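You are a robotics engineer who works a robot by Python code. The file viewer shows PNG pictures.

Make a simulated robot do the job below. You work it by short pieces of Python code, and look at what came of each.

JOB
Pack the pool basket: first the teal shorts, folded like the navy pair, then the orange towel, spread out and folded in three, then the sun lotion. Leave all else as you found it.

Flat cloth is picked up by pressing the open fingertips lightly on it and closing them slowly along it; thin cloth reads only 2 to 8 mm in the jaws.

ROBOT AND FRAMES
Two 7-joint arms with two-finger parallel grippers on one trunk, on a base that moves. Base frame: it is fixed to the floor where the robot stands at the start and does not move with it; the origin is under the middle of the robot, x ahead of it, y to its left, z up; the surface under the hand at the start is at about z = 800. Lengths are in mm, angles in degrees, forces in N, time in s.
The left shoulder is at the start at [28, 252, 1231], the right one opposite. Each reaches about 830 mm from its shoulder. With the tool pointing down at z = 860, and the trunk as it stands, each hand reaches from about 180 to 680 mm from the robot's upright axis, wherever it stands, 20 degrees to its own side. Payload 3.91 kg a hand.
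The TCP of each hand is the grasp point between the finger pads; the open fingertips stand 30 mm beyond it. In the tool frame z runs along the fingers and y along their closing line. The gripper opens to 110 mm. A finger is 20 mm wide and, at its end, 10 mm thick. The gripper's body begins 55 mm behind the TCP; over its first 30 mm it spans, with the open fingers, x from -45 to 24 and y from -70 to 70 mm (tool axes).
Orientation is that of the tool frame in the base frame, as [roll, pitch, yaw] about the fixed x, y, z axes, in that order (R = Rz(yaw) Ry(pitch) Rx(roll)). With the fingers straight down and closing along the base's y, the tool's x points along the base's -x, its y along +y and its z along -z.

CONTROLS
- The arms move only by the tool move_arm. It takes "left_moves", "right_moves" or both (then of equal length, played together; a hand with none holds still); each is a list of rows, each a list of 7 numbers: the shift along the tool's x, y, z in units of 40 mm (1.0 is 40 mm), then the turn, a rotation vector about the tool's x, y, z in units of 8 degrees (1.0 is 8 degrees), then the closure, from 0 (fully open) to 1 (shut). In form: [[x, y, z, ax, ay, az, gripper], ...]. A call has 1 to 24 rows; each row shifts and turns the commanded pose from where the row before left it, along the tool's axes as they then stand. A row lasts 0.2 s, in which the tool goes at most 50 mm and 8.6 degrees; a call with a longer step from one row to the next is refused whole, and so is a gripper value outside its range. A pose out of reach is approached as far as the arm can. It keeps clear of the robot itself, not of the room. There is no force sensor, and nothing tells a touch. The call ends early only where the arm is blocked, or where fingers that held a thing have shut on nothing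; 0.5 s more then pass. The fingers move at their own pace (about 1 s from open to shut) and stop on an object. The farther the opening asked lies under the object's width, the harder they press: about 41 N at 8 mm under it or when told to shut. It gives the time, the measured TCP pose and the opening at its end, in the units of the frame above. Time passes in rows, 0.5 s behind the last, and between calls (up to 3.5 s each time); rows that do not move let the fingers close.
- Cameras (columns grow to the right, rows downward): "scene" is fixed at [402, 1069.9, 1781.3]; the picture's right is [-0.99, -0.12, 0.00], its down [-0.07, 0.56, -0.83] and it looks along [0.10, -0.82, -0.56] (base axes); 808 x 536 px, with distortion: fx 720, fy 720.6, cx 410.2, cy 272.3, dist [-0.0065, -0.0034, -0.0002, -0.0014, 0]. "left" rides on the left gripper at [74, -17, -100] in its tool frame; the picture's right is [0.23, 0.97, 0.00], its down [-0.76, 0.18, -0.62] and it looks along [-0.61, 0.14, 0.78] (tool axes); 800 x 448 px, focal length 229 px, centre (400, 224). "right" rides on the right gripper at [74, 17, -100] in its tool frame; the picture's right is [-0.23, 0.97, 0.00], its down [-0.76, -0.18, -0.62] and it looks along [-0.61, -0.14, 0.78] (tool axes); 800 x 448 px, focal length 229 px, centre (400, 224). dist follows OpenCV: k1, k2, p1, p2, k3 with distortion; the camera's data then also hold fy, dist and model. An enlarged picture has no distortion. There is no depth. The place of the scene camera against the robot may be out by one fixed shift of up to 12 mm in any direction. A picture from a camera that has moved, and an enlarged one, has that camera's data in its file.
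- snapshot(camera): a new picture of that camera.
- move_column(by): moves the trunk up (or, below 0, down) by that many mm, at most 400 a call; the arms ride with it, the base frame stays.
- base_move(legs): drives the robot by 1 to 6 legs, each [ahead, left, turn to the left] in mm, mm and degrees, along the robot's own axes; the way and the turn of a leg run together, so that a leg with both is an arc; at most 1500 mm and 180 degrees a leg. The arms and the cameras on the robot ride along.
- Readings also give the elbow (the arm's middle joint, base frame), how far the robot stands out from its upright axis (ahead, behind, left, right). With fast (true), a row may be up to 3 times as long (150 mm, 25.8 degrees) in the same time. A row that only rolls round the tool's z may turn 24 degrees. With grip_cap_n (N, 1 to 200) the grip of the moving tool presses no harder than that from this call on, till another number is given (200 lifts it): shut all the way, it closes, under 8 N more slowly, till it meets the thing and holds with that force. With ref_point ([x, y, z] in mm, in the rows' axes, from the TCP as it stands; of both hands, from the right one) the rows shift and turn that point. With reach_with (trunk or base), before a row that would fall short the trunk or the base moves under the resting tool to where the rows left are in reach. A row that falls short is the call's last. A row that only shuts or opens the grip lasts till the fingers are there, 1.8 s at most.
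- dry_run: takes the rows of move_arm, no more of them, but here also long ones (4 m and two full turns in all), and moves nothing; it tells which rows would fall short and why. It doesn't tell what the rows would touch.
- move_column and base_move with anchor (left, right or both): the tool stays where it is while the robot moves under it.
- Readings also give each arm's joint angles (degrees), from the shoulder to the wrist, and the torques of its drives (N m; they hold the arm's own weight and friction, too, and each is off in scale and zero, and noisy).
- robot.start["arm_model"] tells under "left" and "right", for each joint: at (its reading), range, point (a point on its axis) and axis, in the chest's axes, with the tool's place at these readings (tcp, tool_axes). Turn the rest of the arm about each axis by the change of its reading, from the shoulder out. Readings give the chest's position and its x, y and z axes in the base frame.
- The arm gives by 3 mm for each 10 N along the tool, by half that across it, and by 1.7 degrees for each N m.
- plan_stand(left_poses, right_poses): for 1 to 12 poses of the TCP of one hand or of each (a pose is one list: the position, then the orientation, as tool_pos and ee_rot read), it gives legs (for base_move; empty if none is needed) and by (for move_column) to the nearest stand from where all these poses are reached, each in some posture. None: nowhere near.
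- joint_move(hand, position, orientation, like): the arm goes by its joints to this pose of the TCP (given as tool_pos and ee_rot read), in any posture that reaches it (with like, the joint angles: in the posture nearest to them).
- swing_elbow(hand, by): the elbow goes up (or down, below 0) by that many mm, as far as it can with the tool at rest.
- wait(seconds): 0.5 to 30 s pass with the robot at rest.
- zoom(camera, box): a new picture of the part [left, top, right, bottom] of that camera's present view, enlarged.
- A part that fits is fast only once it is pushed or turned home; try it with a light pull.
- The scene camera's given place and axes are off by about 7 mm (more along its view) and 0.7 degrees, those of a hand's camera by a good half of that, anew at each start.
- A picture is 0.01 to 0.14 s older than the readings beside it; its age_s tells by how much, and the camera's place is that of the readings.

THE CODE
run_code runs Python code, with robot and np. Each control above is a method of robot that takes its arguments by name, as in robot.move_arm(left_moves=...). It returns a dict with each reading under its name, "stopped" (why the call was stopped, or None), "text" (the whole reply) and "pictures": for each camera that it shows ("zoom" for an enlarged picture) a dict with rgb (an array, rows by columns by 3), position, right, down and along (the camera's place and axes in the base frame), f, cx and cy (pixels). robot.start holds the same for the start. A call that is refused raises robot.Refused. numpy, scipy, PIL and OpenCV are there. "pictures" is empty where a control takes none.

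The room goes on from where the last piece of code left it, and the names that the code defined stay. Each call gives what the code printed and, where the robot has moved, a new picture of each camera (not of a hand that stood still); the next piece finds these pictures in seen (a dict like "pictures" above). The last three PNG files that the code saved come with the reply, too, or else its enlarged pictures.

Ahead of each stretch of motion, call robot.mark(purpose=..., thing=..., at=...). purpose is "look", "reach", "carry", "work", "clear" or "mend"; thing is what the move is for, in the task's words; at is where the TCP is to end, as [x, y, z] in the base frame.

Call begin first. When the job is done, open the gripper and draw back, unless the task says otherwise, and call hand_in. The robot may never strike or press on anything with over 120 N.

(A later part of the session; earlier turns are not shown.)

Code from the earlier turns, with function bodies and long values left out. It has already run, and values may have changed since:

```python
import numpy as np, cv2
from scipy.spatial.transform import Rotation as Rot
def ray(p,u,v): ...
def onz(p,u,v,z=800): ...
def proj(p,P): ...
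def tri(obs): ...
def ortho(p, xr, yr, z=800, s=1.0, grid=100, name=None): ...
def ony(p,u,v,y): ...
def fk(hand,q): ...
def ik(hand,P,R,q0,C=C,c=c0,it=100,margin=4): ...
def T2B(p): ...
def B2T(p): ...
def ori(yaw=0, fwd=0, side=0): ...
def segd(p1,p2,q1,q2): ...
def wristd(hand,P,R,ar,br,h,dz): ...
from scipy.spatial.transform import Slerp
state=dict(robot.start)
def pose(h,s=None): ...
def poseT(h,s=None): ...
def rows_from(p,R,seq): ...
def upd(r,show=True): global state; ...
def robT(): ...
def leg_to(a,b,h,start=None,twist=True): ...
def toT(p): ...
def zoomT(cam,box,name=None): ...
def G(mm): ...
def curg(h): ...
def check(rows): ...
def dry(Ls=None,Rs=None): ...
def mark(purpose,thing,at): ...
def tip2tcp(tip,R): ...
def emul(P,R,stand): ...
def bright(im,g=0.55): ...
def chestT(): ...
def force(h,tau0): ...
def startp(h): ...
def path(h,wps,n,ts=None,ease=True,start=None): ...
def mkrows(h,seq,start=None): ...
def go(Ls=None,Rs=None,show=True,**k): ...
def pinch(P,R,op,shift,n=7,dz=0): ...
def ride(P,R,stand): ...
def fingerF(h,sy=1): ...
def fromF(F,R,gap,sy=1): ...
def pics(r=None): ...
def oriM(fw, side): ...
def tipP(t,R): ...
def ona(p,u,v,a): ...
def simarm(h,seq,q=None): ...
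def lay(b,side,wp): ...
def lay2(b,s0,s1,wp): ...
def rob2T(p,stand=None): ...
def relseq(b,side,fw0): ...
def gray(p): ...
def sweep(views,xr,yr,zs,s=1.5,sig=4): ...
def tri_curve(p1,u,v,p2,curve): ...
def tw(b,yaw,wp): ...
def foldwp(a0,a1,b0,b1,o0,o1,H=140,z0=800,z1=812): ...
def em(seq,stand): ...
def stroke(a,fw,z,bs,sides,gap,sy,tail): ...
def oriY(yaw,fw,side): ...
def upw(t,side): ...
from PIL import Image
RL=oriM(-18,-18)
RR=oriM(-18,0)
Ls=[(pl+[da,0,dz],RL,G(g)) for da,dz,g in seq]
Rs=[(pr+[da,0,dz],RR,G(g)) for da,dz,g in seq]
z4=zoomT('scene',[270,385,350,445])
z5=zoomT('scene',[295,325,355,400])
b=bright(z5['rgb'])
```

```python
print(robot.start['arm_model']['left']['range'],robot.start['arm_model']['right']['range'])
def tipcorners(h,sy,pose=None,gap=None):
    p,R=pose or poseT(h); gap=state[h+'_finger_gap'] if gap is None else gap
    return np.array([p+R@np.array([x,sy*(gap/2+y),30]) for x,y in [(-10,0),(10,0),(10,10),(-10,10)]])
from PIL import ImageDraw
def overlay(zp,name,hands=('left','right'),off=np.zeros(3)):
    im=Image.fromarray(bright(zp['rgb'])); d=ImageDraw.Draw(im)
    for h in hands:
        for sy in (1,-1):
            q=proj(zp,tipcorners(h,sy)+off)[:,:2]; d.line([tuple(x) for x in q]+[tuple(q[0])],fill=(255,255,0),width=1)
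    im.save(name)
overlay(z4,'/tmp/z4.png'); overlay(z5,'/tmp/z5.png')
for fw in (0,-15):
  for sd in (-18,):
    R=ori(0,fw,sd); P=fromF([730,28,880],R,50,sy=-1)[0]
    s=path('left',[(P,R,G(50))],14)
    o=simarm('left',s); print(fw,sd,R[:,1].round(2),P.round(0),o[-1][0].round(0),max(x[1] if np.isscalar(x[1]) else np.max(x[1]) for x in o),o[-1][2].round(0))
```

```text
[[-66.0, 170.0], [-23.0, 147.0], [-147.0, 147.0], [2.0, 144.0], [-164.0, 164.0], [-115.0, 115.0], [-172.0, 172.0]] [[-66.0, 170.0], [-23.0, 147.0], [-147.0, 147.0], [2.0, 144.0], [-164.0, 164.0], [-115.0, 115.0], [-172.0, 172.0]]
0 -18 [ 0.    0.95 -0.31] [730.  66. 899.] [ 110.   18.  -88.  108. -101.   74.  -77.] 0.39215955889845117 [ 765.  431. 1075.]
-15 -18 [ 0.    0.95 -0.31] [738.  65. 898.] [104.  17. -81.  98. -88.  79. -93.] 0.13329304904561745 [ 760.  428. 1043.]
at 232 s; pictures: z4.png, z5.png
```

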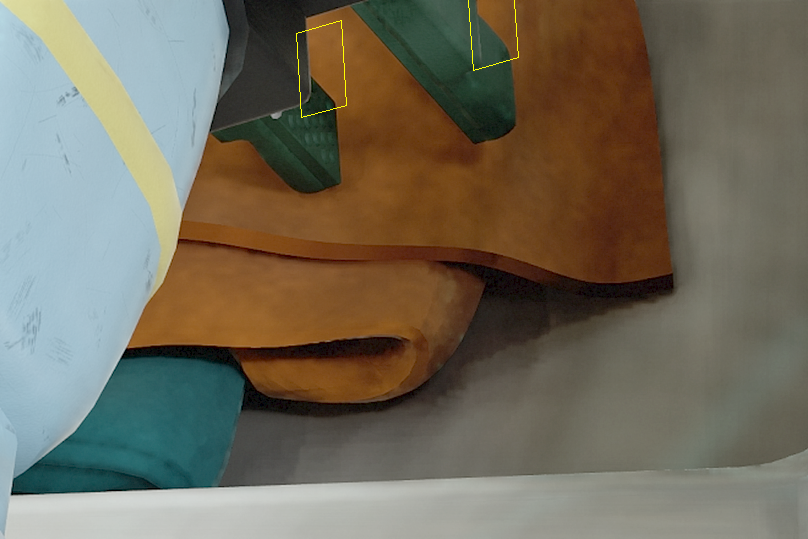

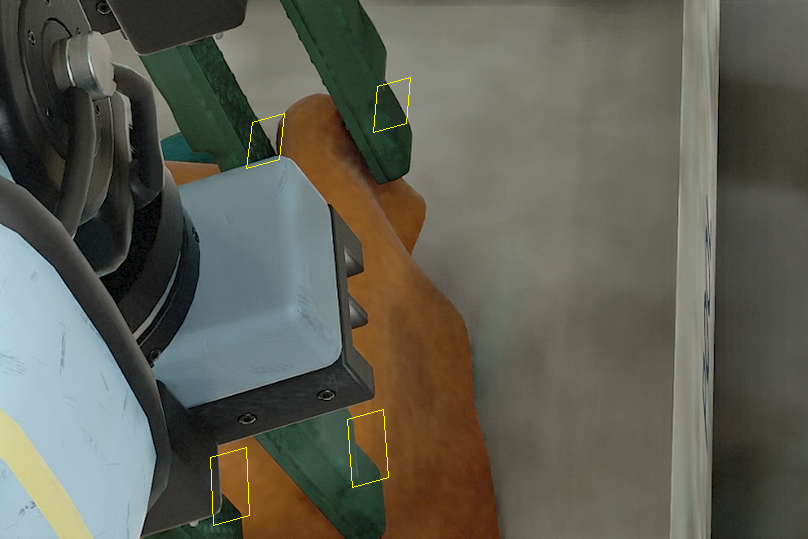

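```python
z2=zoomT('left',[300,140,460,270]); overlay(z2,'/tmp/z2.png',('left',))
z4c=dict(z4); z4c['cy']=z4['cy']+78; z4c['cx']=z4['cx']-2
print(z2['rgb'].shape)
```

```text
(448, 800, 3)
at 232 s; pictures: z2.png
```

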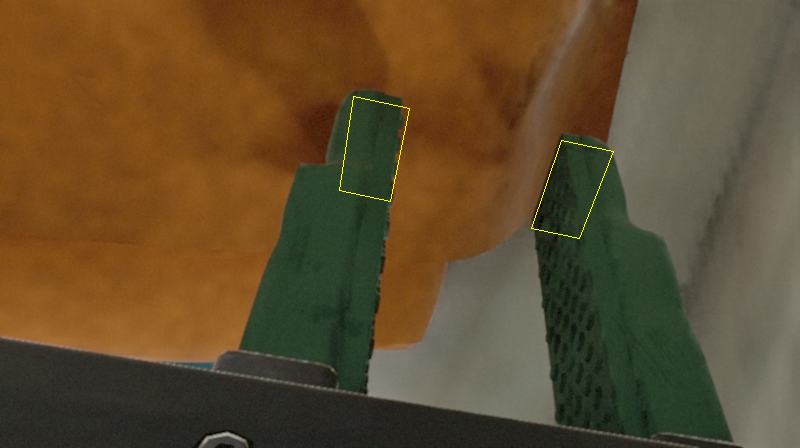

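```python
for zz in (815,822,828,834,840):
    print(zz,'cam',[onz(z2,*p,zz).round(0)[:2].tolist() for p in [(200,360),(415,347),(446,263),(200,245),(370,258),(500,243),(612,140)]])
    print('    scene',[onz(z4c,*p,zz).round(0)[:2].tolist() for p in [(135,350),(300,346),(400,338),(484,280),(200,228),(350,243),(450,248),(672,275),(240,355),(370,402)]])
```

```text
815 cam [[751.0, 55.0], [701.0, 50.0], [698.0, 28.0], [754.0, 29.0], [717.0, 28.0], [685.0, 22.0], [662.0, -7.0]]
    scene [[766.0, 32.0], [732.0, 32.0], [711.0, 31.0], [695.0, 15.0], [755.0, -3.0], [724.0, 3.0], [703.0, 6.0], [656.0, 16.0], [744.0, 34.0], [716.0, 49.0]]
822 cam [[752.0, 52.0], [705.0, 47.0], [701.0, 25.0], [755.0, 26.0], [720.0, 26.0], [689.0, 19.0], [667.0, -8.0]]
    scene [[764.0, 39.0], [731.0, 39.0], [710.0, 38.0], [694.0, 22.0], [754.0, 4.0], [723.0, 10.0], [702.0, 13.0], [655.0, 23.0], [743.0, 41.0], [715.0, 56.0]]
828 cam [[753.0, 49.0], [707.0, 44.0], [704.0, 23.0], [756.0, 24.0], [722.0, 24.0], [692.0, 18.0], [671.0, -9.0]]
    scene [[763.0, 45.0], [730.0, 45.0], [709.0, 44.0], [693.0, 28.0], [753.0, 11.0], [722.0, 16.0], [701.0, 19.0], [655.0, 29.0], [742.0, 47.0], [714.0, 62.0]]
834 cam [[754.0, 46.0], [710.0, 41.0], [707.0, 21.0], [756.0, 22.0], [724.0, 22.0], [696.0, 16.0], [675.0, -10.0]]
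    scene [[762.0, 51.0], [729.0, 51.0], [709.0, 50.0], [693.0, 34.0], [752.0, 17.0], [721.0, 23.0], [700.0, 25.0], [654.0, 35.0], [740.0, 53.0], [713.0, 67.0]]
840 cam [[755.0, 42.0], [712.0, 38.0], [710.0, 19.0], [757.0, 20.0], [726.0, 19.0], [699.0, 14.0], [679.0, -11.0]]
    scene [[761.0, 57.0], [728.0, 57.0], [708.0, 56.0], [692.0, 41.0], [751.0, 23.0], [720.0, 29.0], [699.0, 31.0], [654.0, 41.0], [739.0, 59.0], [713.0, 73.0]]
at 232 s; pictures: none, as the robot has not moved
```

```python
RS=ori(0,0,-8)
pl,_=startp('left'); pr,_=startp('right')
Ppre=fromF([726,10,858],RS,48,sy=-1)
Ls=path('left',[(pl+[0,5,18],Slerp([0,1],Rot.from_matrix([RL,RS]))(0.12).as_matrix(),G(34)),Ppre],13,ts=[0.2,1])
Rs=[(pr+[-3,0,1],RR,G(40)),(pr+[-7,0,3],RR,G(54)),(pr+[-9,0,6],RR,G(66)),(pr+[-9,0,10],RR,G(66))]
Rs+=path('right',[(pr+[0,4,50],RR,G(66))],9,start=Rs[-1])
dry(Ls,Rs)
print([el.round(0).tolist() for q,e,el in simarm('right',Rs)])
print(Ppre[0])
```

```text
{'left_moves': (np.float64(7.2), np.float64(10.2)), 'right_moves': (np.float64(5.7), np.float64(0.0))} every row is in reach
[[535.0, -330.0, 1075.0], [532.0, -333.0, 1076.0], [531.0, -334.0, 1078.0], [531.0, -334.0, 1079.0], [532.0, -334.0, 1080.0], [532.0, -333.0, 1082.0], [533.0, -333.0, 1084.0], [534.0, -332.0, 1086.0], [536.0, -332.0, 1089.0], [537.0, -331.0, 1091.0], [538.0, -330.0, 1093.0], [539.0, -330.0, 1095.0], [539.0, -329.0, 1096.0]]
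[726.    42.89 883.67]
at 232 s; pictures: scene
```

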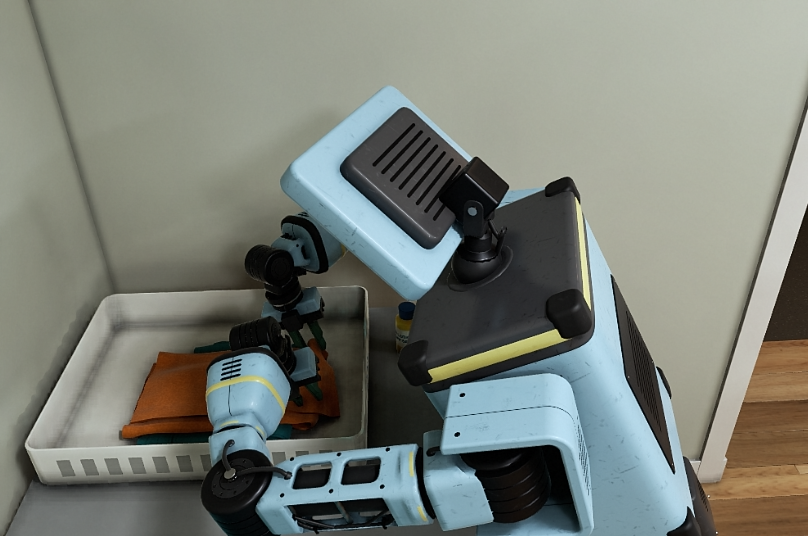

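```python
Ls=path('left',[(pl+[0,5,18],Slerp([0,1],Rot.from_matrix([RL,RS]))(0.18).as_matrix(),G(34)),Ppre],15,ts=[0.2,1])
Rs=Rs[:4]+path('right',[(pr+[0,4,50],RR,G(66))],11,start=Rs[3])
print(check(mkrows('left',Ls)))
mark('clear','orange towel',Rs[-1][0])
r=go(Ls,Rs)
z4=zoomT('scene',[250,320,370,450]); Image.fromarray(bright(z4['rgb'])).save('/tmp/z4.png')
```

```text
(np.float64(6.2), np.float64(8.2))
t 234.9 stopped None
left T [726.5  41.7 882.9] z-axis [-0.   -0.14 -0.99] y-axis [ 0.    0.99 -0.14] gap 47.3 q [111.0, 8.0, -90.3, 98.3, -99.0, 82.0, -78.2] tau [20.47, -2.07, 12.79, -0.98, 0.15, 0.05, -0.11]
right T [ 719.7 -135.4  923.7] z-axis [-0.31 -0.   -0.95] y-axis [-0.95  0.    0.31] gap 66.4 q [113.0, 45.1, -85.4, 101.7, 99.3, -104.3, -43.4] tau [16.47, 0.81, 8.24, 0.27, 0.18, -0.15, -0.02]
robot T [318.6 193.9] -11.8 trunk [-383.0, 132.0]
left err [ 0.5 -1.2 -0.8] 0.3
right err [ 0.4 -1.4  0.2] 0.2
at 235 s; pictures: scene, right, left, z4.png
```

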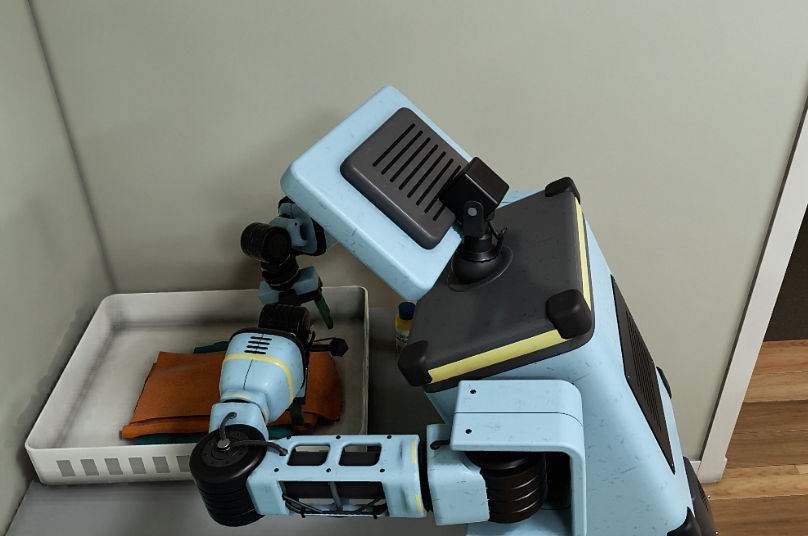

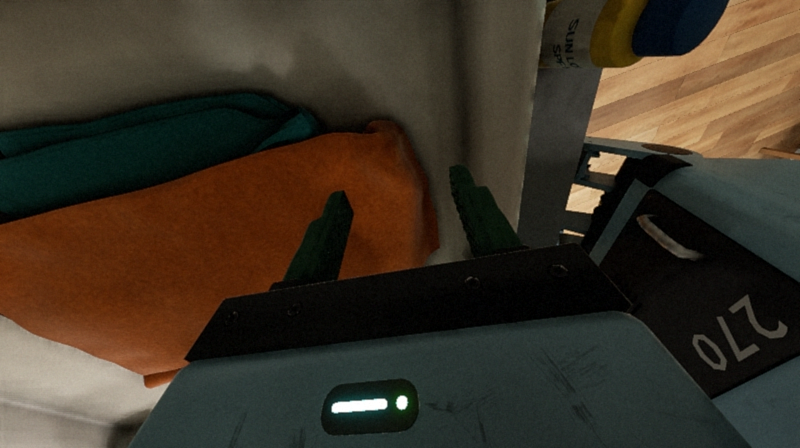

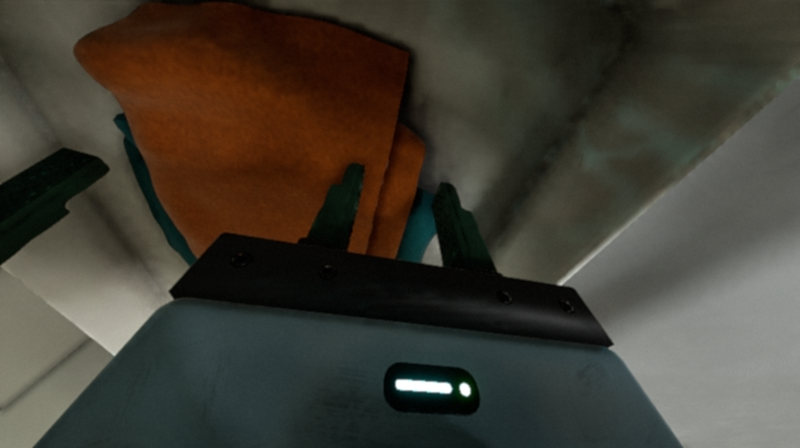

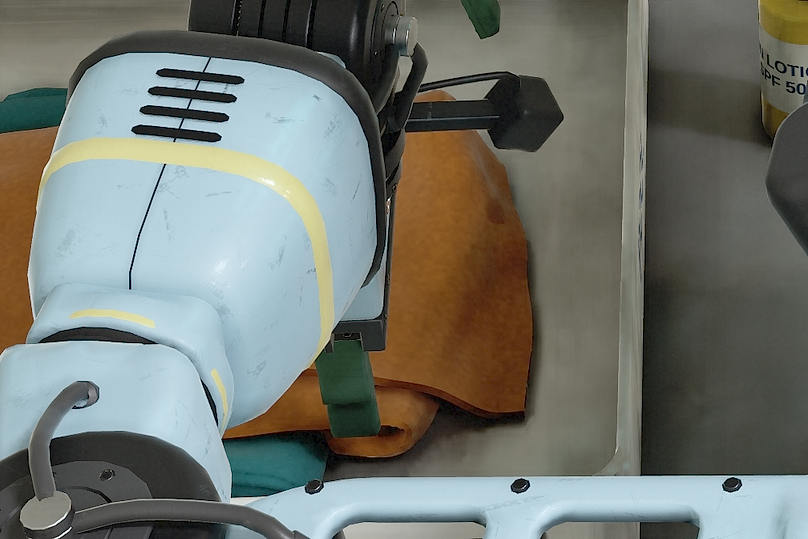

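```python
z3=zoomT('right',[280,80,480,280]); overlay(z3,'/tmp/z3.png',('right',))
z2=zoomT('left',[40,0,280,150]); overlay(z2,'/tmp/z2.png',('left',))
z1=zoomT('left',[300,30,500,260]); overlay(z1,'/tmp/z1.png',('left',))
```

```text
at 235 s; pictures: z3.png, z2.png, z1.png
```

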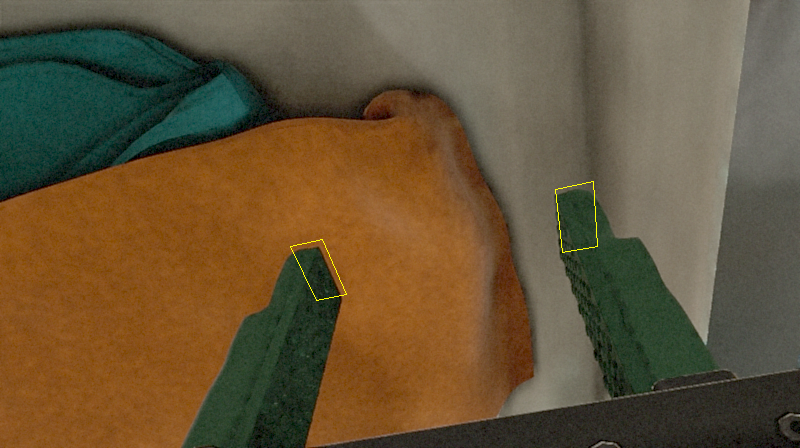

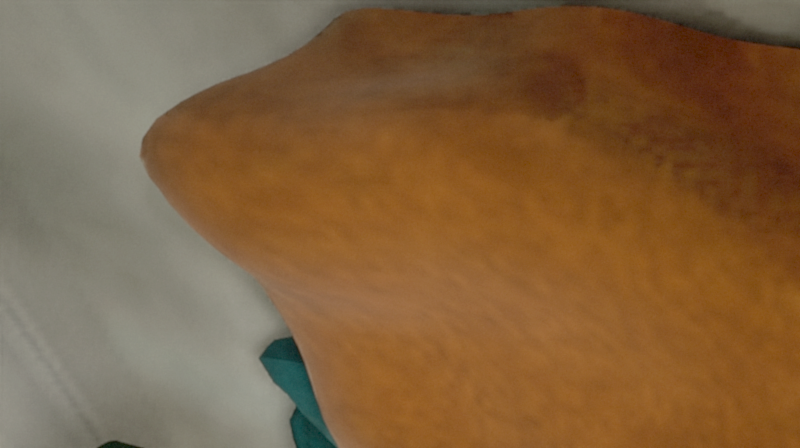

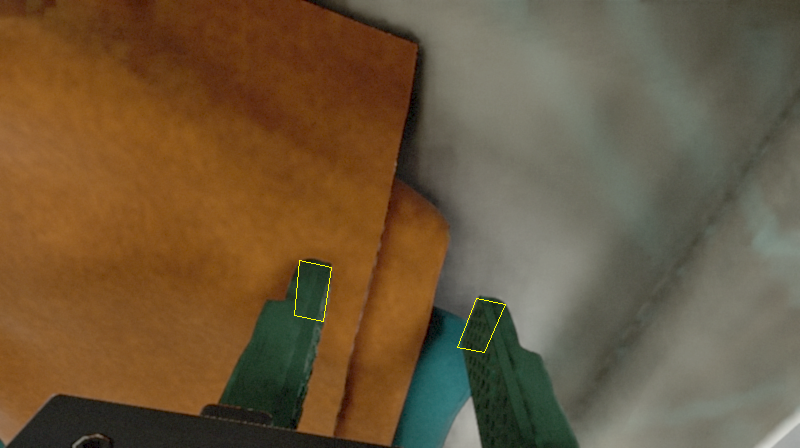

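```python
for zz in (808,822,830,838,846):
    print(zz,'R',[onz(z3,*p,zz).round(0)[:2].tolist() for p in [(120,166),(250,128),(310,118),(370,121),(365,110),(400,91),(440,98),(470,150),(505,220),(533,375),(275,118),(225,63)]])
    print('   L',[onz(z2,*p,zz).round(0)[:2].tolist() for p in [(335,440),(265,285),(200,235),(142,152),(200,92),(280,58),(350,10),(600,8)]], [onz(z1,*p,zz).round(0)[:2].tolist() for p in [(397,440),(433,305),(450,230),(397,178),(345,400),(375,270),(417,43)]])
Pp=pics(); ortho(Pp['right'],(630,900),(-240,80),z=832,s=0.5,grid=50,name='/tmp/o1.png'); ortho(Pp['left'],(630,900),(-240,80),z=832,s=0.5,grid=50,name='/tmp/o2.png')
Image.fromarray(np.hstack([bright(np.array(Image.open(f'/tmp/o{i}.png'))) for i in (1,2)])).save('/tmp/o.png')
import os; os.remove('/tmp/o1.png'); os.remove('/tmp/o2.png')
```

```text
808 R [[804.0, -165.0], [755.0, -164.0], [733.0, -160.0], [711.0, -152.0], [711.0, -157.0], [695.0, -159.0], [680.0, -152.0], [672.0, -127.0], [662.0, -88.0], [662.0, 20.0], [745.0, -164.0], [754.0, -186.0]]
   L [[781.0, -204.0], [738.0, -203.0], [729.0, -215.0], [712.0, -220.0], [695.0, -195.0], [684.0, -171.0], [671.0, -150.0], [659.0, -93.0]] [[831.0, 54.0], [745.0, 51.0], [711.0, 48.0], [698.0, 24.0], [812.0, 21.0], [736.0, 23.0], [657.0, 21.0]]
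822 R [[800.0, -168.0], [754.0, -167.0], [733.0, -163.0], [712.0, -156.0], [713.0, -160.0], [698.0, -162.0], [684.0, -155.0], [676.0, -132.0], [667.0, -96.0], [666.0, 5.0], [744.0, -167.0], [752.0, -188.0]]
   L [[771.0, -185.0], [731.0, -184.0], [723.0, -195.0], [708.0, -199.0], [692.0, -177.0], [681.0, -154.0], [670.0, -135.0], [659.0, -82.0]] [[817.0, 53.0], [737.0, 50.0], [707.0, 48.0], [694.0, 25.0], [799.0, 23.0], [729.0, 24.0], [657.0, 23.0]]
830 R [[797.0, -170.0], [753.0, -168.0], [733.0, -165.0], [713.0, -158.0], [713.0, -162.0], [699.0, -164.0], [686.0, -158.0], [678.0, -135.0], [669.0, -100.0], [669.0, -3.0], [744.0, -169.0], [752.0, -189.0]]
   L [[765.0, -174.0], [727.0, -173.0], [719.0, -183.0], [705.0, -187.0], [690.0, -166.0], [680.0, -145.0], [669.0, -126.0], [658.0, -76.0]] [[808.0, 52.0], [733.0, 49.0], [704.0, 47.0], [692.0, 26.0], [792.0, 24.0], [726.0, 25.0], [657.0, 24.0]]
838 R [[794.0, -171.0], [752.0, -170.0], [733.0, -167.0], [714.0, -160.0], [714.0, -164.0], [701.0, -166.0], [688.0, -160.0], [681.0, -138.0], [672.0, -105.0], [672.0, -12.0], [743.0, -170.0], [751.0, -189.0]]
   L [[759.0, -163.0], [723.0, -162.0], [716.0, -172.0], [702.0, -175.0], [688.0, -155.0], [679.0, -135.0], [668.0, -118.0], [658.0, -70.0]] [[800.0, 52.0], [729.0, 49.0], [701.0, 47.0], [690.0, 27.0], [785.0, 24.0], [722.0, 26.0], [657.0, 24.0]]
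846 R [[792.0, -173.0], [751.0, -171.0], [733.0, -169.0], [715.0, -162.0], [715.0, -166.0], [702.0, -168.0], [690.0, -162.0], [683.0, -141.0], [675.0, -109.0], [674.0, -20.0], [743.0, -172.0], [750.0, -190.0]]
   L [[754.0, -152.0], [720.0, -151.0], [713.0, -160.0], [700.0, -164.0], [686.0, -145.0], [677.0, -126.0], [668.0, -109.0], [658.0, -64.0]] [[792.0, 51.0], [725.0, 48.0], [699.0, 47.0], [688.0, 27.0], [778.0, 25.0], [718.0, 26.0], [656.0, 25.0]]
at 235 s; pictures: o.png
```

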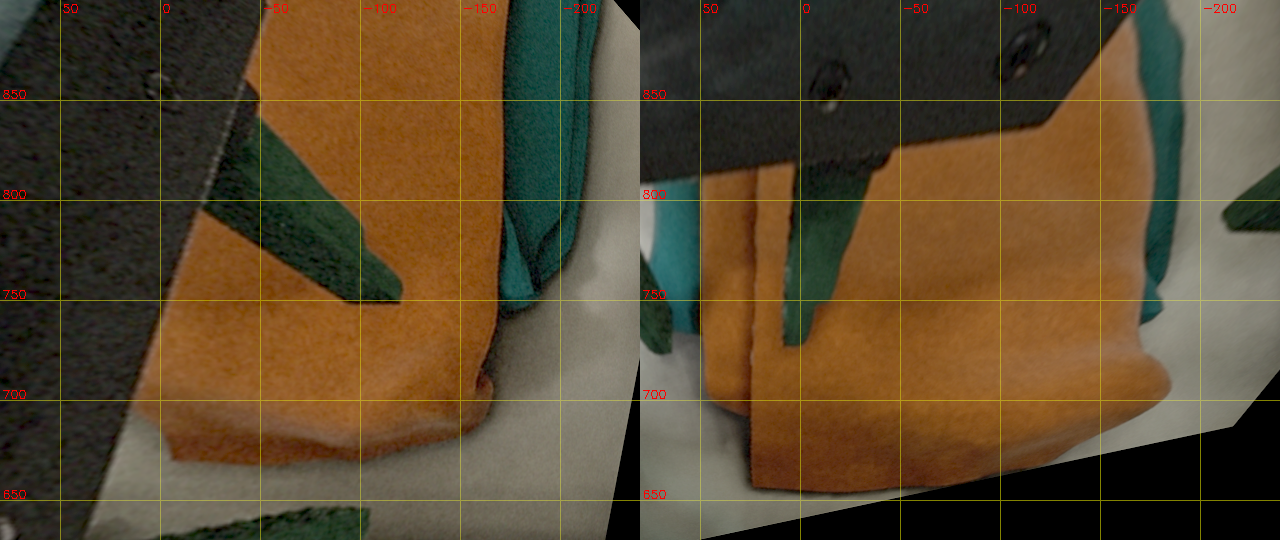

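```python
Cc,cc=chestT(); print('shoulder',Cc@fk('right',np.array(state['right_joint angles']))[2][1]+cc, [ (Cc@x+cc).round(0) for x in fk('right',np.array(state['right_joint angles']))[2]])
for fw in (0,-10,-18):
  for sd in (0,6):
    R=ori(0,fw,sd); P1=fromF([728,-132,870],R,50,sy=1); P2=fromF([728,-132,818],R,50,sy=1)
    s=path('right',[P1,P2],16,ts=[0.75,1])
    o=simarm('right',s); print(fw,sd,P2[0].round(0),o[-1][0].round(0),round(max(np.max(x[1]) for x in o),1),o[-1][2].round(0),min(x[2][1] for x in o).round(0))
```

```text
shoulder [ 332.14  -68.16 1119.12] [array([ 346.,    0., 1119.]), array([ 332.,  -68., 1119.]), array([ 387., -152., 1113.]), array([ 539., -330., 1098.]), array([ 630., -282., 1099.]), array([ 778., -135., 1104.]), array([ 761., -135., 1052.])]
0 0 [ 728. -162.  848.] [107.  54. -90. 110.  80. -84.  45.] 0.5 [ 492. -358. 1075.] -361.0
0 6 [ 728. -165.  845.] [105.  56. -89. 109.  85. -80.  41.] 0.4 [ 480. -364. 1073.] -367.0
-10 0 [ 733. -162.  848.] [109.  49. -91. 101.  89. -90.  41.] 0.3 [ 519. -342. 1077.] -345.0
-10 6 [ 733. -165.  844.] [107.  51. -90. 100.  92. -87.  37.] 0.4 [ 508. -349. 1074.] -352.0
-18 0 [ 737. -162.  847.] [109.  44. -93.  94.  94. -96.  38.] 0.2 [ 540. -327. 1077.] -331.0
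-18 6 [ 737. -165.  843.] [108.  46. -92.  92.  98. -93.  33.] 0.2 [ 531. -333. 1073.] -337.0
at 235 s; pictures: none, as the robot has not moved
```

```python
RSl=ori(0,0,-6); RSr=ori(0,-16,5)
FL=np.array([726,12,823.]); FR=np.array([725,-131,818.])
L2=fromF(FL,RSl,43,sy=-1); R2=fromF(FR,RSr,46,sy=1)
R1=fromF(FR+[2,0,40],RSr,46,sy=1)
Rs=path('right',[R1,R2],19,ts=[0.76,1])
l0=(*startp('left'),G(48))
Ls=[l0]*11+path('left',[L2],8)
dry(Ls,Rs)
o=simarm('right',Rs); print(min(x[2][1] for x in o))
print([ (P+R@[0,0,30]).round(0).tolist() for P,R,g in Rs[::2]])
```

```text
{'left_moves': (np.float64(5.2), np.float64(0.3)), 'right_moves': (np.float64(8.4), np.float64(7.7))} every row is in reach
-338.8509328518045
[[711.0, -136.0, 895.0], [714.0, -140.0, 894.0], [718.0, -146.0, 891.0], [721.0, -151.0, 886.0], [724.0, -155.0, 878.0], [726.0, -158.0, 869.0], [727.0, -159.0, 859.0], [727.0, -159.0, 846.0], [726.0, -159.0, 829.0], [725.0, -159.0, 816.0]]
at 235 s; pictures: scene
```

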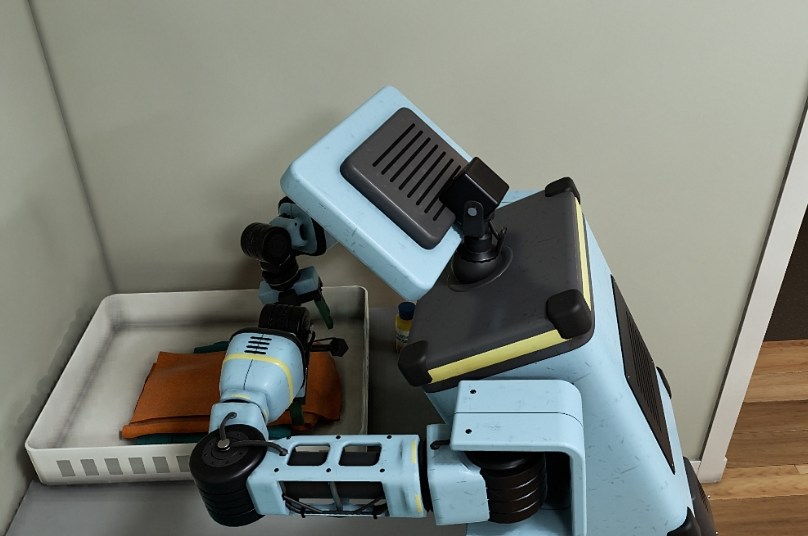

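```python
mark('mend','orange towel',R2[0])
r=go(Ls,Rs)
z4=zoomT('scene',[265,380,355,450]); Image.fromarray(bright(z4['rgb'])).save('/tmp/z4.png')
z3=zoomT('right',[280,60,520,260]); overlay(z3,'/tmp/z3.png',('right',))
z1=zoomT('left',[280,60,520,260]); overlay(z1,'/tmp/z1.png',('left',))
```

```text
t 239.1 stopped None
left T [726.8  40.4 850.7] z-axis [-0.   -0.11 -0.99] y-axis [ 0.    0.99 -0.11] gap 44.2 q [108.6, 6.5, -93.0, 95.7, -101.2, 80.9, -78.7] tau [18.48, -1.24, 11.14, -0.5, 0.09, 0.08, -0.11]
right T [ 734.6 -162.5  845.4] z-axis [-0.28  0.09 -0.96] y-axis [0.  1.  0.1] gap 47.6 q [108.4, 47.2, -91.7, 94.9, 96.2, -91.5, 35.0] tau [15.64, 1.2, 8.02, 0.47, -0.05, -0.31, -0.05]
robot T [318.6 193.9] -11.8 trunk [-383.0, 132.0]
left err [ 0.8 -1.   0.6] 0.2
right err [ 1.4 -1.1  1.1] 0.5
at 239 s; pictures: scene, right, left, z4.png, z3.png, z1.png
```

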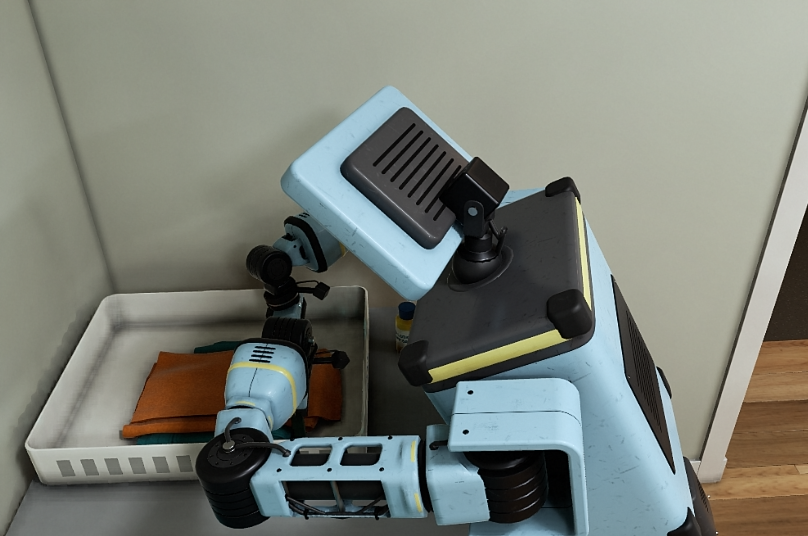

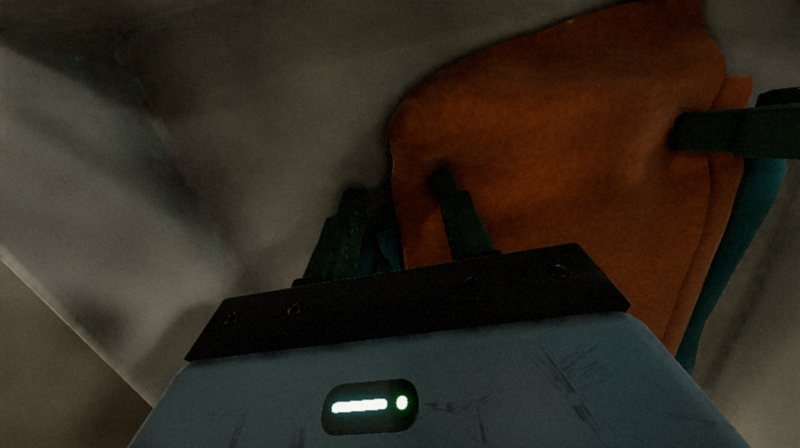

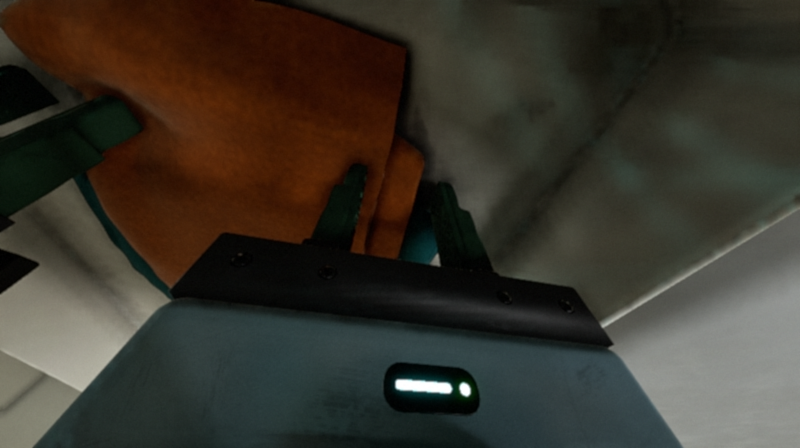

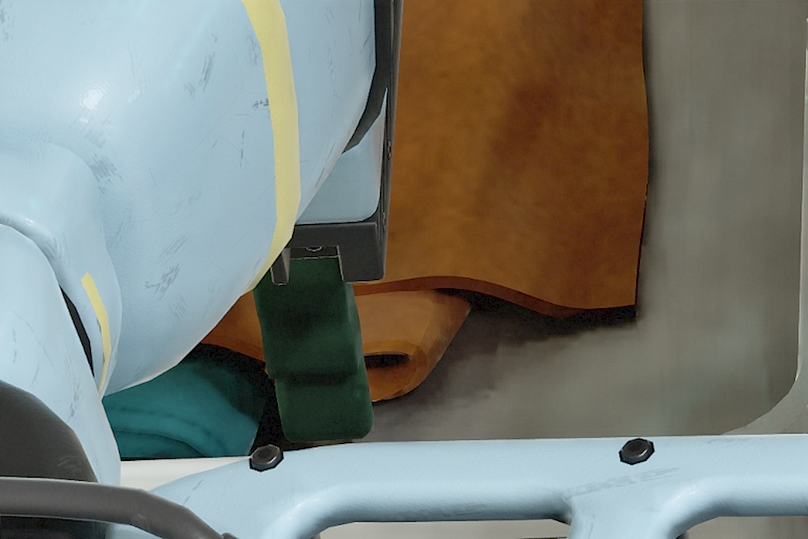

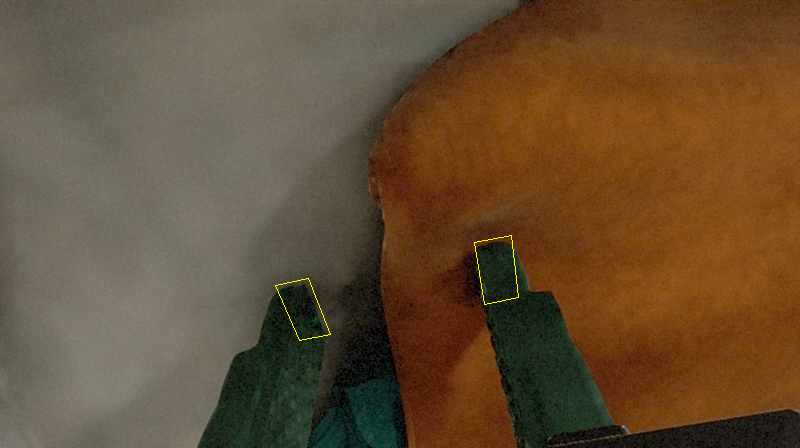

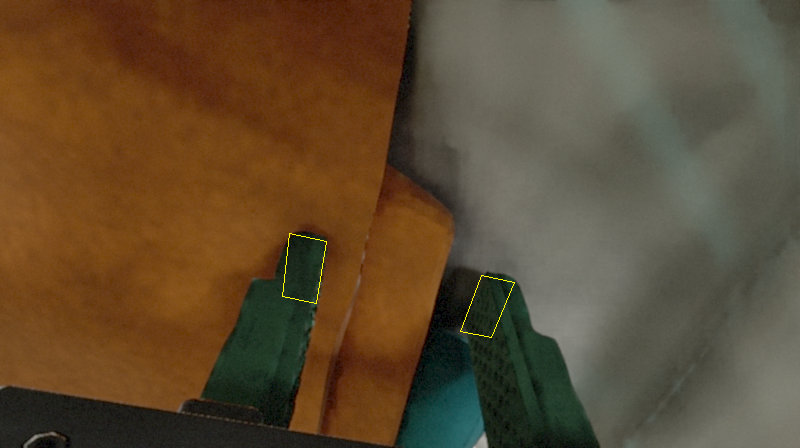

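```python
Ls=pinch(L2[0],RSl,43,-19,n=7); Rs=pinch(R2[0],RSr,46,20,n=7)
mark('mend','orange towel',Rs[-1][0])
r=go(Ls,Rs)
z4=zoomT('scene',[265,380,355,450]); Image.fromarray(bright(z4['rgb'])).save('/tmp/z4.png')
z3=zoomT('right',[280,60,520,260]); overlay(z3,'/tmp/z3.png',())
z1=zoomT('left',[280,60,520,260]); overlay(z1,'/tmp/z1.png',())
```

```text
t 241.0 stopped None
left T [725.9  22.5 852. ] z-axis [ 0.01 -0.1  -0.99] y-axis [ 0.    0.99 -0.1 ] gap 6.4 q [108.8, 3.3, -92.9, 92.0, -101.0, 81.3, -78.9] tau [18.68, -2.62, 11.83, -1.05, 0.06, -0.34, -0.12]
right T [ 734.1 -143.2  846.5] z-axis [-0.27  0.08 -0.96] y-axis [0.01 1.   0.09] gap 3.1 q [108.2, 45.5, -91.4, 96.4, 95.8, -91.5, 38.7] tau [16.49, 0.34, 7.7, 1.08, 0.36, 0.12, -0.13]
robot T [318.6 193.9] -11.8 trunk [-383.0, 132.0]
left err [-0.1 -0.1 -0.1] 0.4
right err [ 0.8 -1.7  0.5] 0.3
at 241 s; pictures: scene, right, left, z4.png, z3.png, z1.png
```

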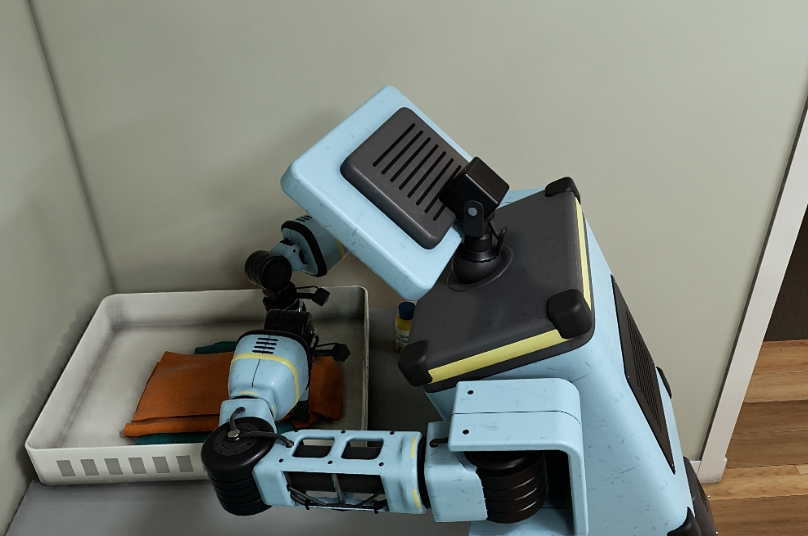

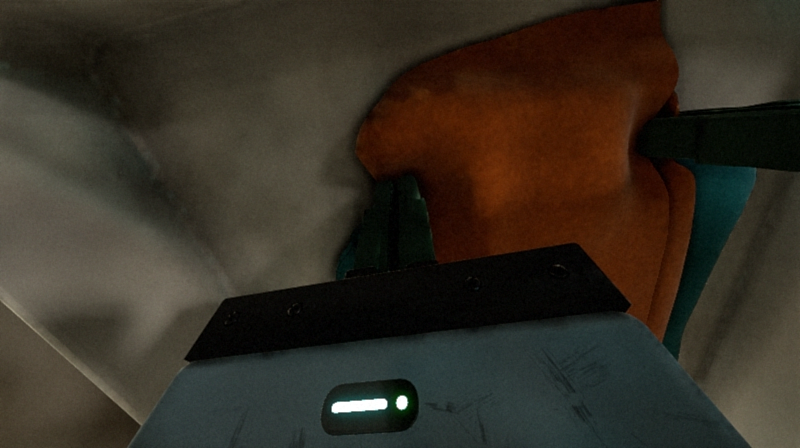

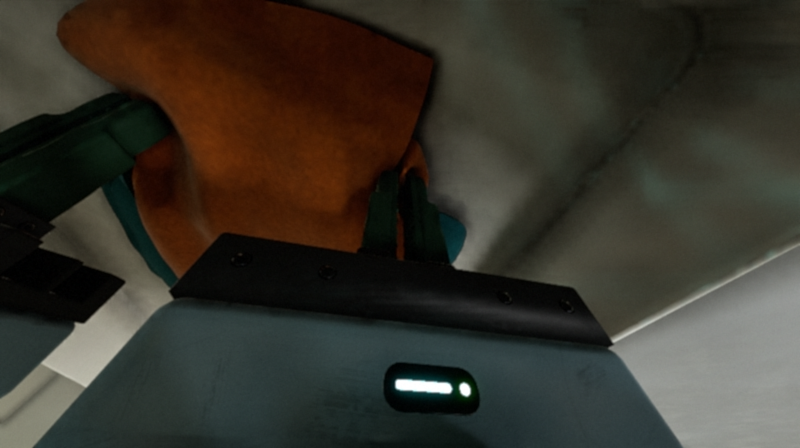

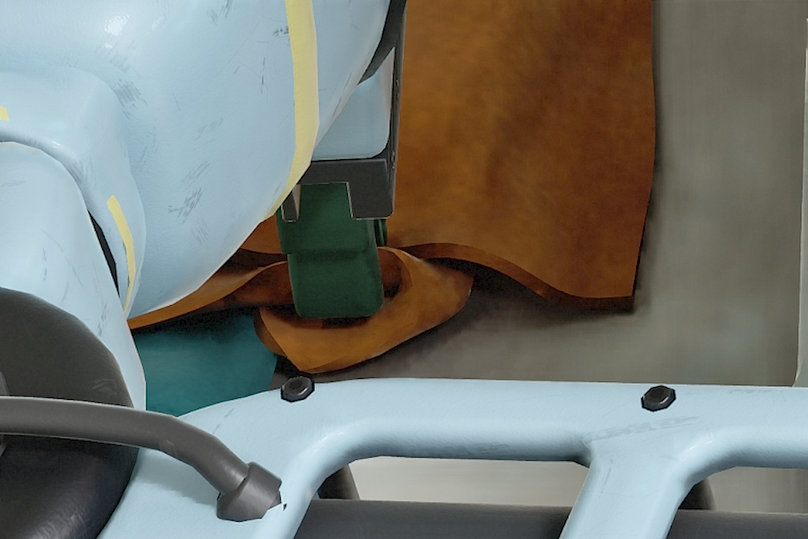

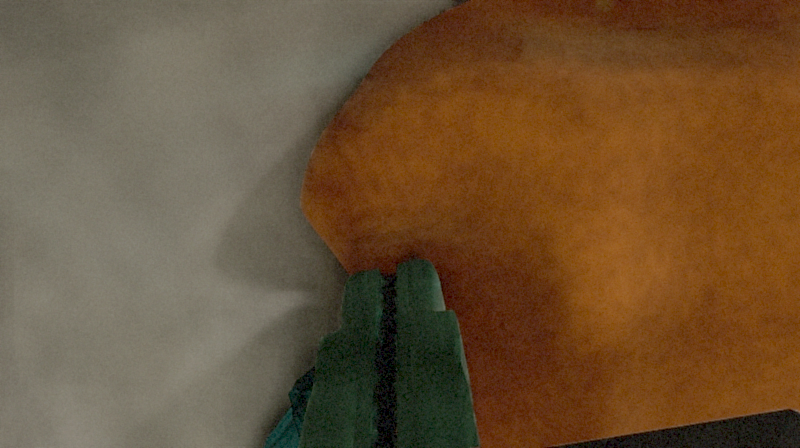

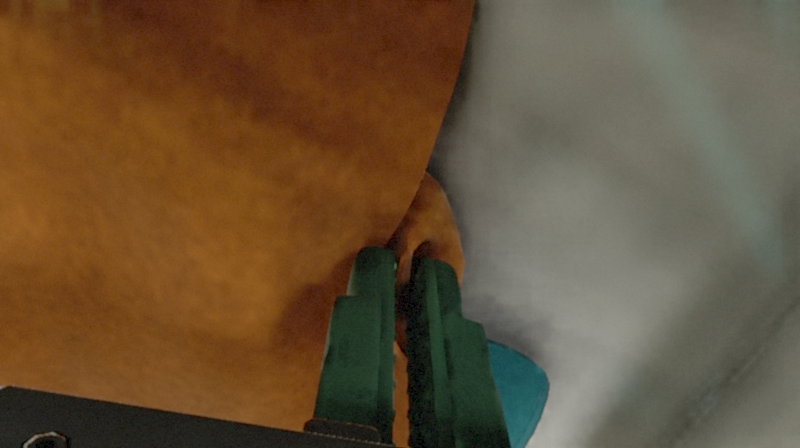

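```python
def tipc(h):
    p,R=startp(h); return p+30*R[:,2]
tl,tr=tipc('left'),tipc('right'); print(tl,tr)
RUl=ori(0,-18,-6); RUr=ori(0,-28,3)
tl1=tl+[3,4,48]; tr1=tr+[3,-6,52]
Ls=path('left',[(tipP(tl1,RUl),RUl,1.0)],8); Rs=path('right',[(tipP(tr1,RUr),RUr,1.0)],8)
dry(Ls,Rs); o=simarm('right',Rs); print(o[-1][0].round(0),min(x[2][1] for x in o))
mark('mend','orange towel',Rs[-1][0])
r=go(Ls,Rs)
z4=zoomT('scene',[255,330,365,450]); Image.fromarray(bright(z4['rgb'])).save('/tmp/z4.png')
```

```text
[726.    19.46 822.22] [ 725.   -138.97  817.3 ]
{'left_moves': (np.float64(7.5), np.float64(2.8)), 'right_moves': (np.float64(7.9), np.float64(1.9))} every row is in reach
[ 113.   39.  -91.   86.  105. -106.   36.] -328.4582085142481
t 243.0 stopped None
left T [738.9  26.  897.9] z-axis [-0.31 -0.1  -0.95] y-axis [-0.    0.99 -0.1 ] gap 6.2 q [108.3, 3.6, -84.0, 80.3, -82.5, 88.6, -93.0] tau [20.88, -2.14, 12.76, -0.49, 0.41, 0.03, -0.12]
right T [ 742.4 -146.5  895.2] z-axis [-0.47  0.05 -0.88] y-axis [-0.    1.    0.05] gap 3.1 q [112.3, 39.2, -90.5, 85.8, 104.3, -106.6, 36.3] tau [19.95, 0.59, 8.59, -0.75, 0.32, -0.42, 0.0]
robot T [318.6 193.9] -11.8 trunk [-383.0, 132.0]
left err [ 0.6 -0.5 -0.7] 0.1
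right err [ 0.4 -0.2 -0.6] 0.1
at 243 s; pictures: scene, right, left, z4.png
```

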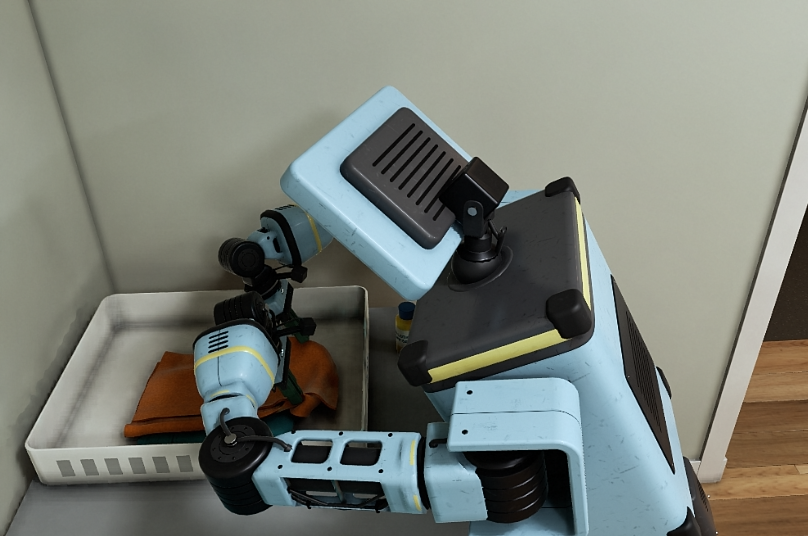

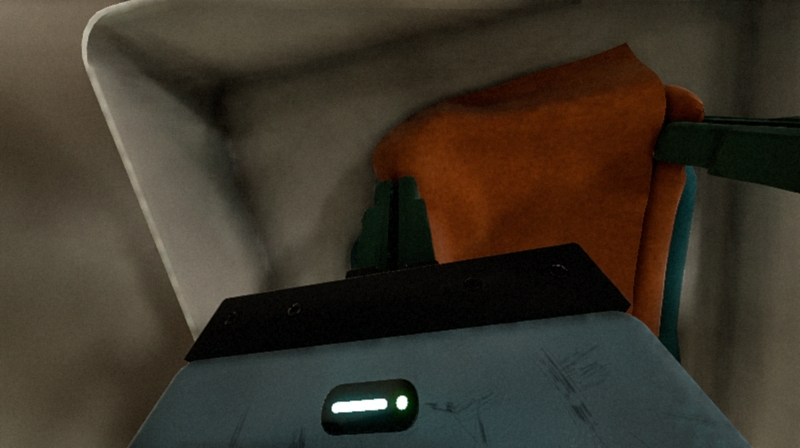

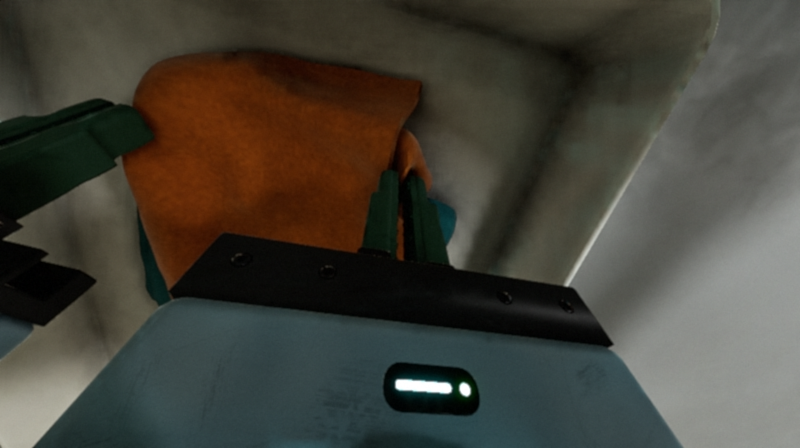

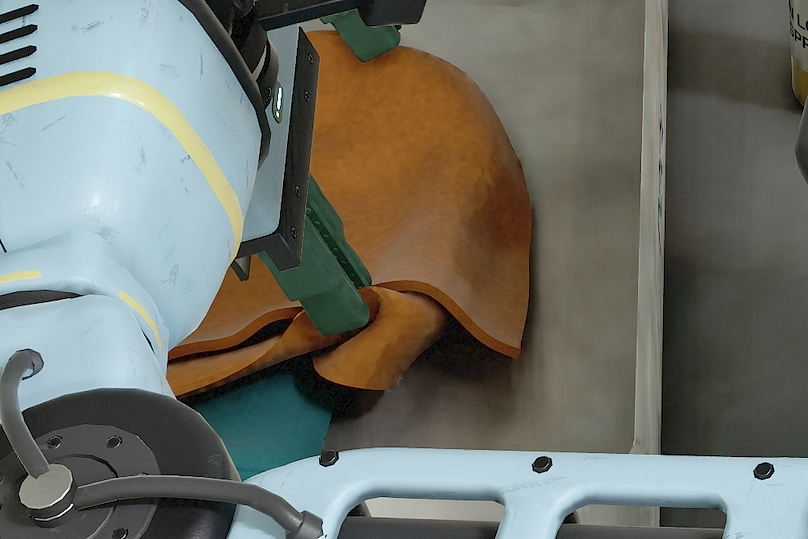

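```python
z4=zoomT('scene',[280,380,345,430]); Image.fromarray(bright(z4['rgb'],0.45)).save('/tmp/z4.png')
z3=zoomT('right',[560,30,740,170]); Image.fromarray(bright(z3['rgb'],0.45)).save('/tmp/z3.png')
z1=zoomT('left',[110,30,460,220]); Image.fromarray(bright(z1['rgb'],0.5)).save('/tmp/z1.png')
```

```text
at 243 s; pictures: z4.png, z3.png, z1.png
```

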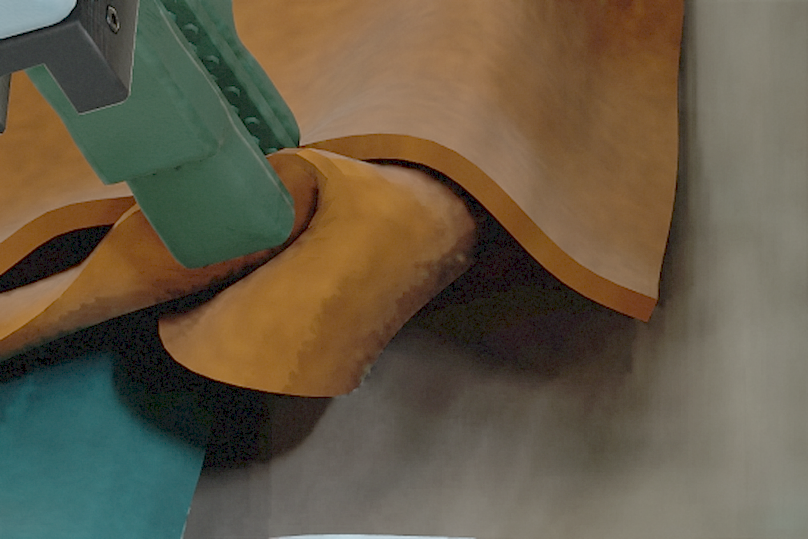

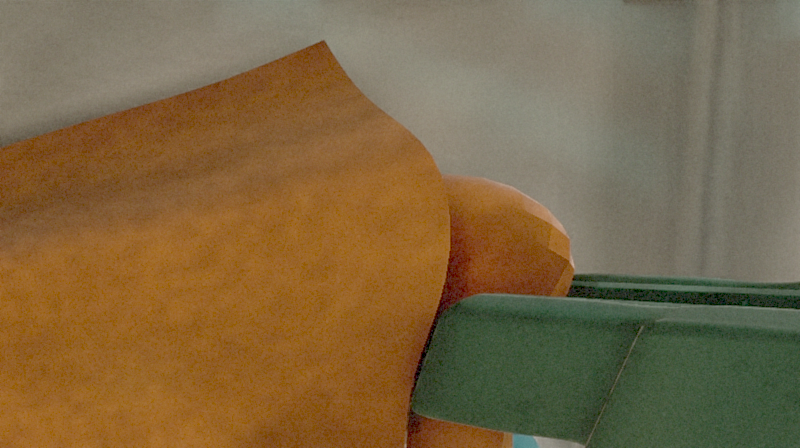

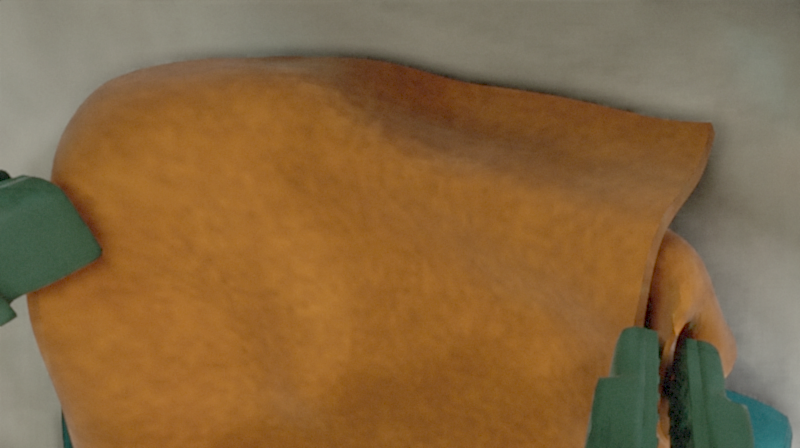

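```python
z4c=dict(z4); q=proj(z4,tipcorners('left',1))[:,:2]; print(q.round(0))
Pp=pics()
# near wall crease from the hand cameras
print([onz(Pp['right'],*p,803).round(0)[:2].tolist() for p in [(225,95),(400,48),(550,10),(235,170),(262,250)]],[onz(Pp['left'],*p,803).round(0)[:2].tolist() for p in [(575,62),(450,25),(520,190),(490,245)]])
tl,tr=tipc('left'),tipc('right')
def wp(a,z,f):
    Rl=ori(0,-18*f,-6); Rr=ori(0,-19-9*f,3)
    return (tipP([a,tl[1],z],Rl),Rl,1.0),(tipP([a-1,tr[1],z-1],Rr),Rr,1.0)
W=[wp(709,876,1),wp(708,856,0.9),wp(722,840,0.55),wp(748,834,0.2)]
Ls=path('left',[w[0] for w in W],13); Rs=path('right',[w[1] for w in W],13)
W2=[wp(730,822,0.05),wp(708,817,0.0)]
Ls2=path('left',[w[0] for w in W2],7,start=Ls[-1]); Rs2=path('right',[w[1] for w in W2],7,start=Rs[-1])
dry(Ls+Ls2,Rs+Rs2); o=simarm('right',Rs+Rs2); print([x[2][1].round(0) for x in o],[x[0][5].round(0) for x in o])
```

```text
[[187. 131.]
 [298. 103.]
 [294. 149.]
 [183. 177.]]
[[616.0, -287.0], [615.0, -126.0], [615.0, -5.0], [680.0, -300.0], [762.0, -299.0]] [[615.0, 135.0], [613.0, 34.0], [719.0, 133.0], [778.0, 125.0]]
{'left_moves': (np.float64(9.8), np.float64(2.2)), 'right_moves': (np.float64(10.3), np.float64(1.3))} every row is in reach
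[np.float64(-311.0), np.float64(-315.0), np.float64(-318.0), np.float64(-320.0), np.float64(-320.0), np.float64(-320.0), np.float64(-321.0), np.float64(-319.0), np.float64(-317.0), np.float64(-315.0), np.float64(-313.0), np.float64(-311.0), np.float64(-309.0), np.float64(-311.0), np.float64(-315.0), np.float64(-319.0), np.float64(-323.0), np.float64(-327.0), np.float64(-331.0), np.float64(-333.0)] [np.float64(-107.0), np.float64(-107.0), np.float64(-106.0), np.float64(-106.0), np.float64(-105.0), np.float64(-104.0), np.float64(-103.0), np.float64(-101.0), np.float64(-100.0), np.float64(-100.0), np.float64(-99.0), np.float64(-99.0), np.float64(-99.0), np.float64(-98.0), np.float64(-97.0), np.float64(-96.0), np.float64(-96.0), np.float64(-95.0), np.float64(-95.0), np.float64(-94.0)]
at 243 s; pictures: scene
```

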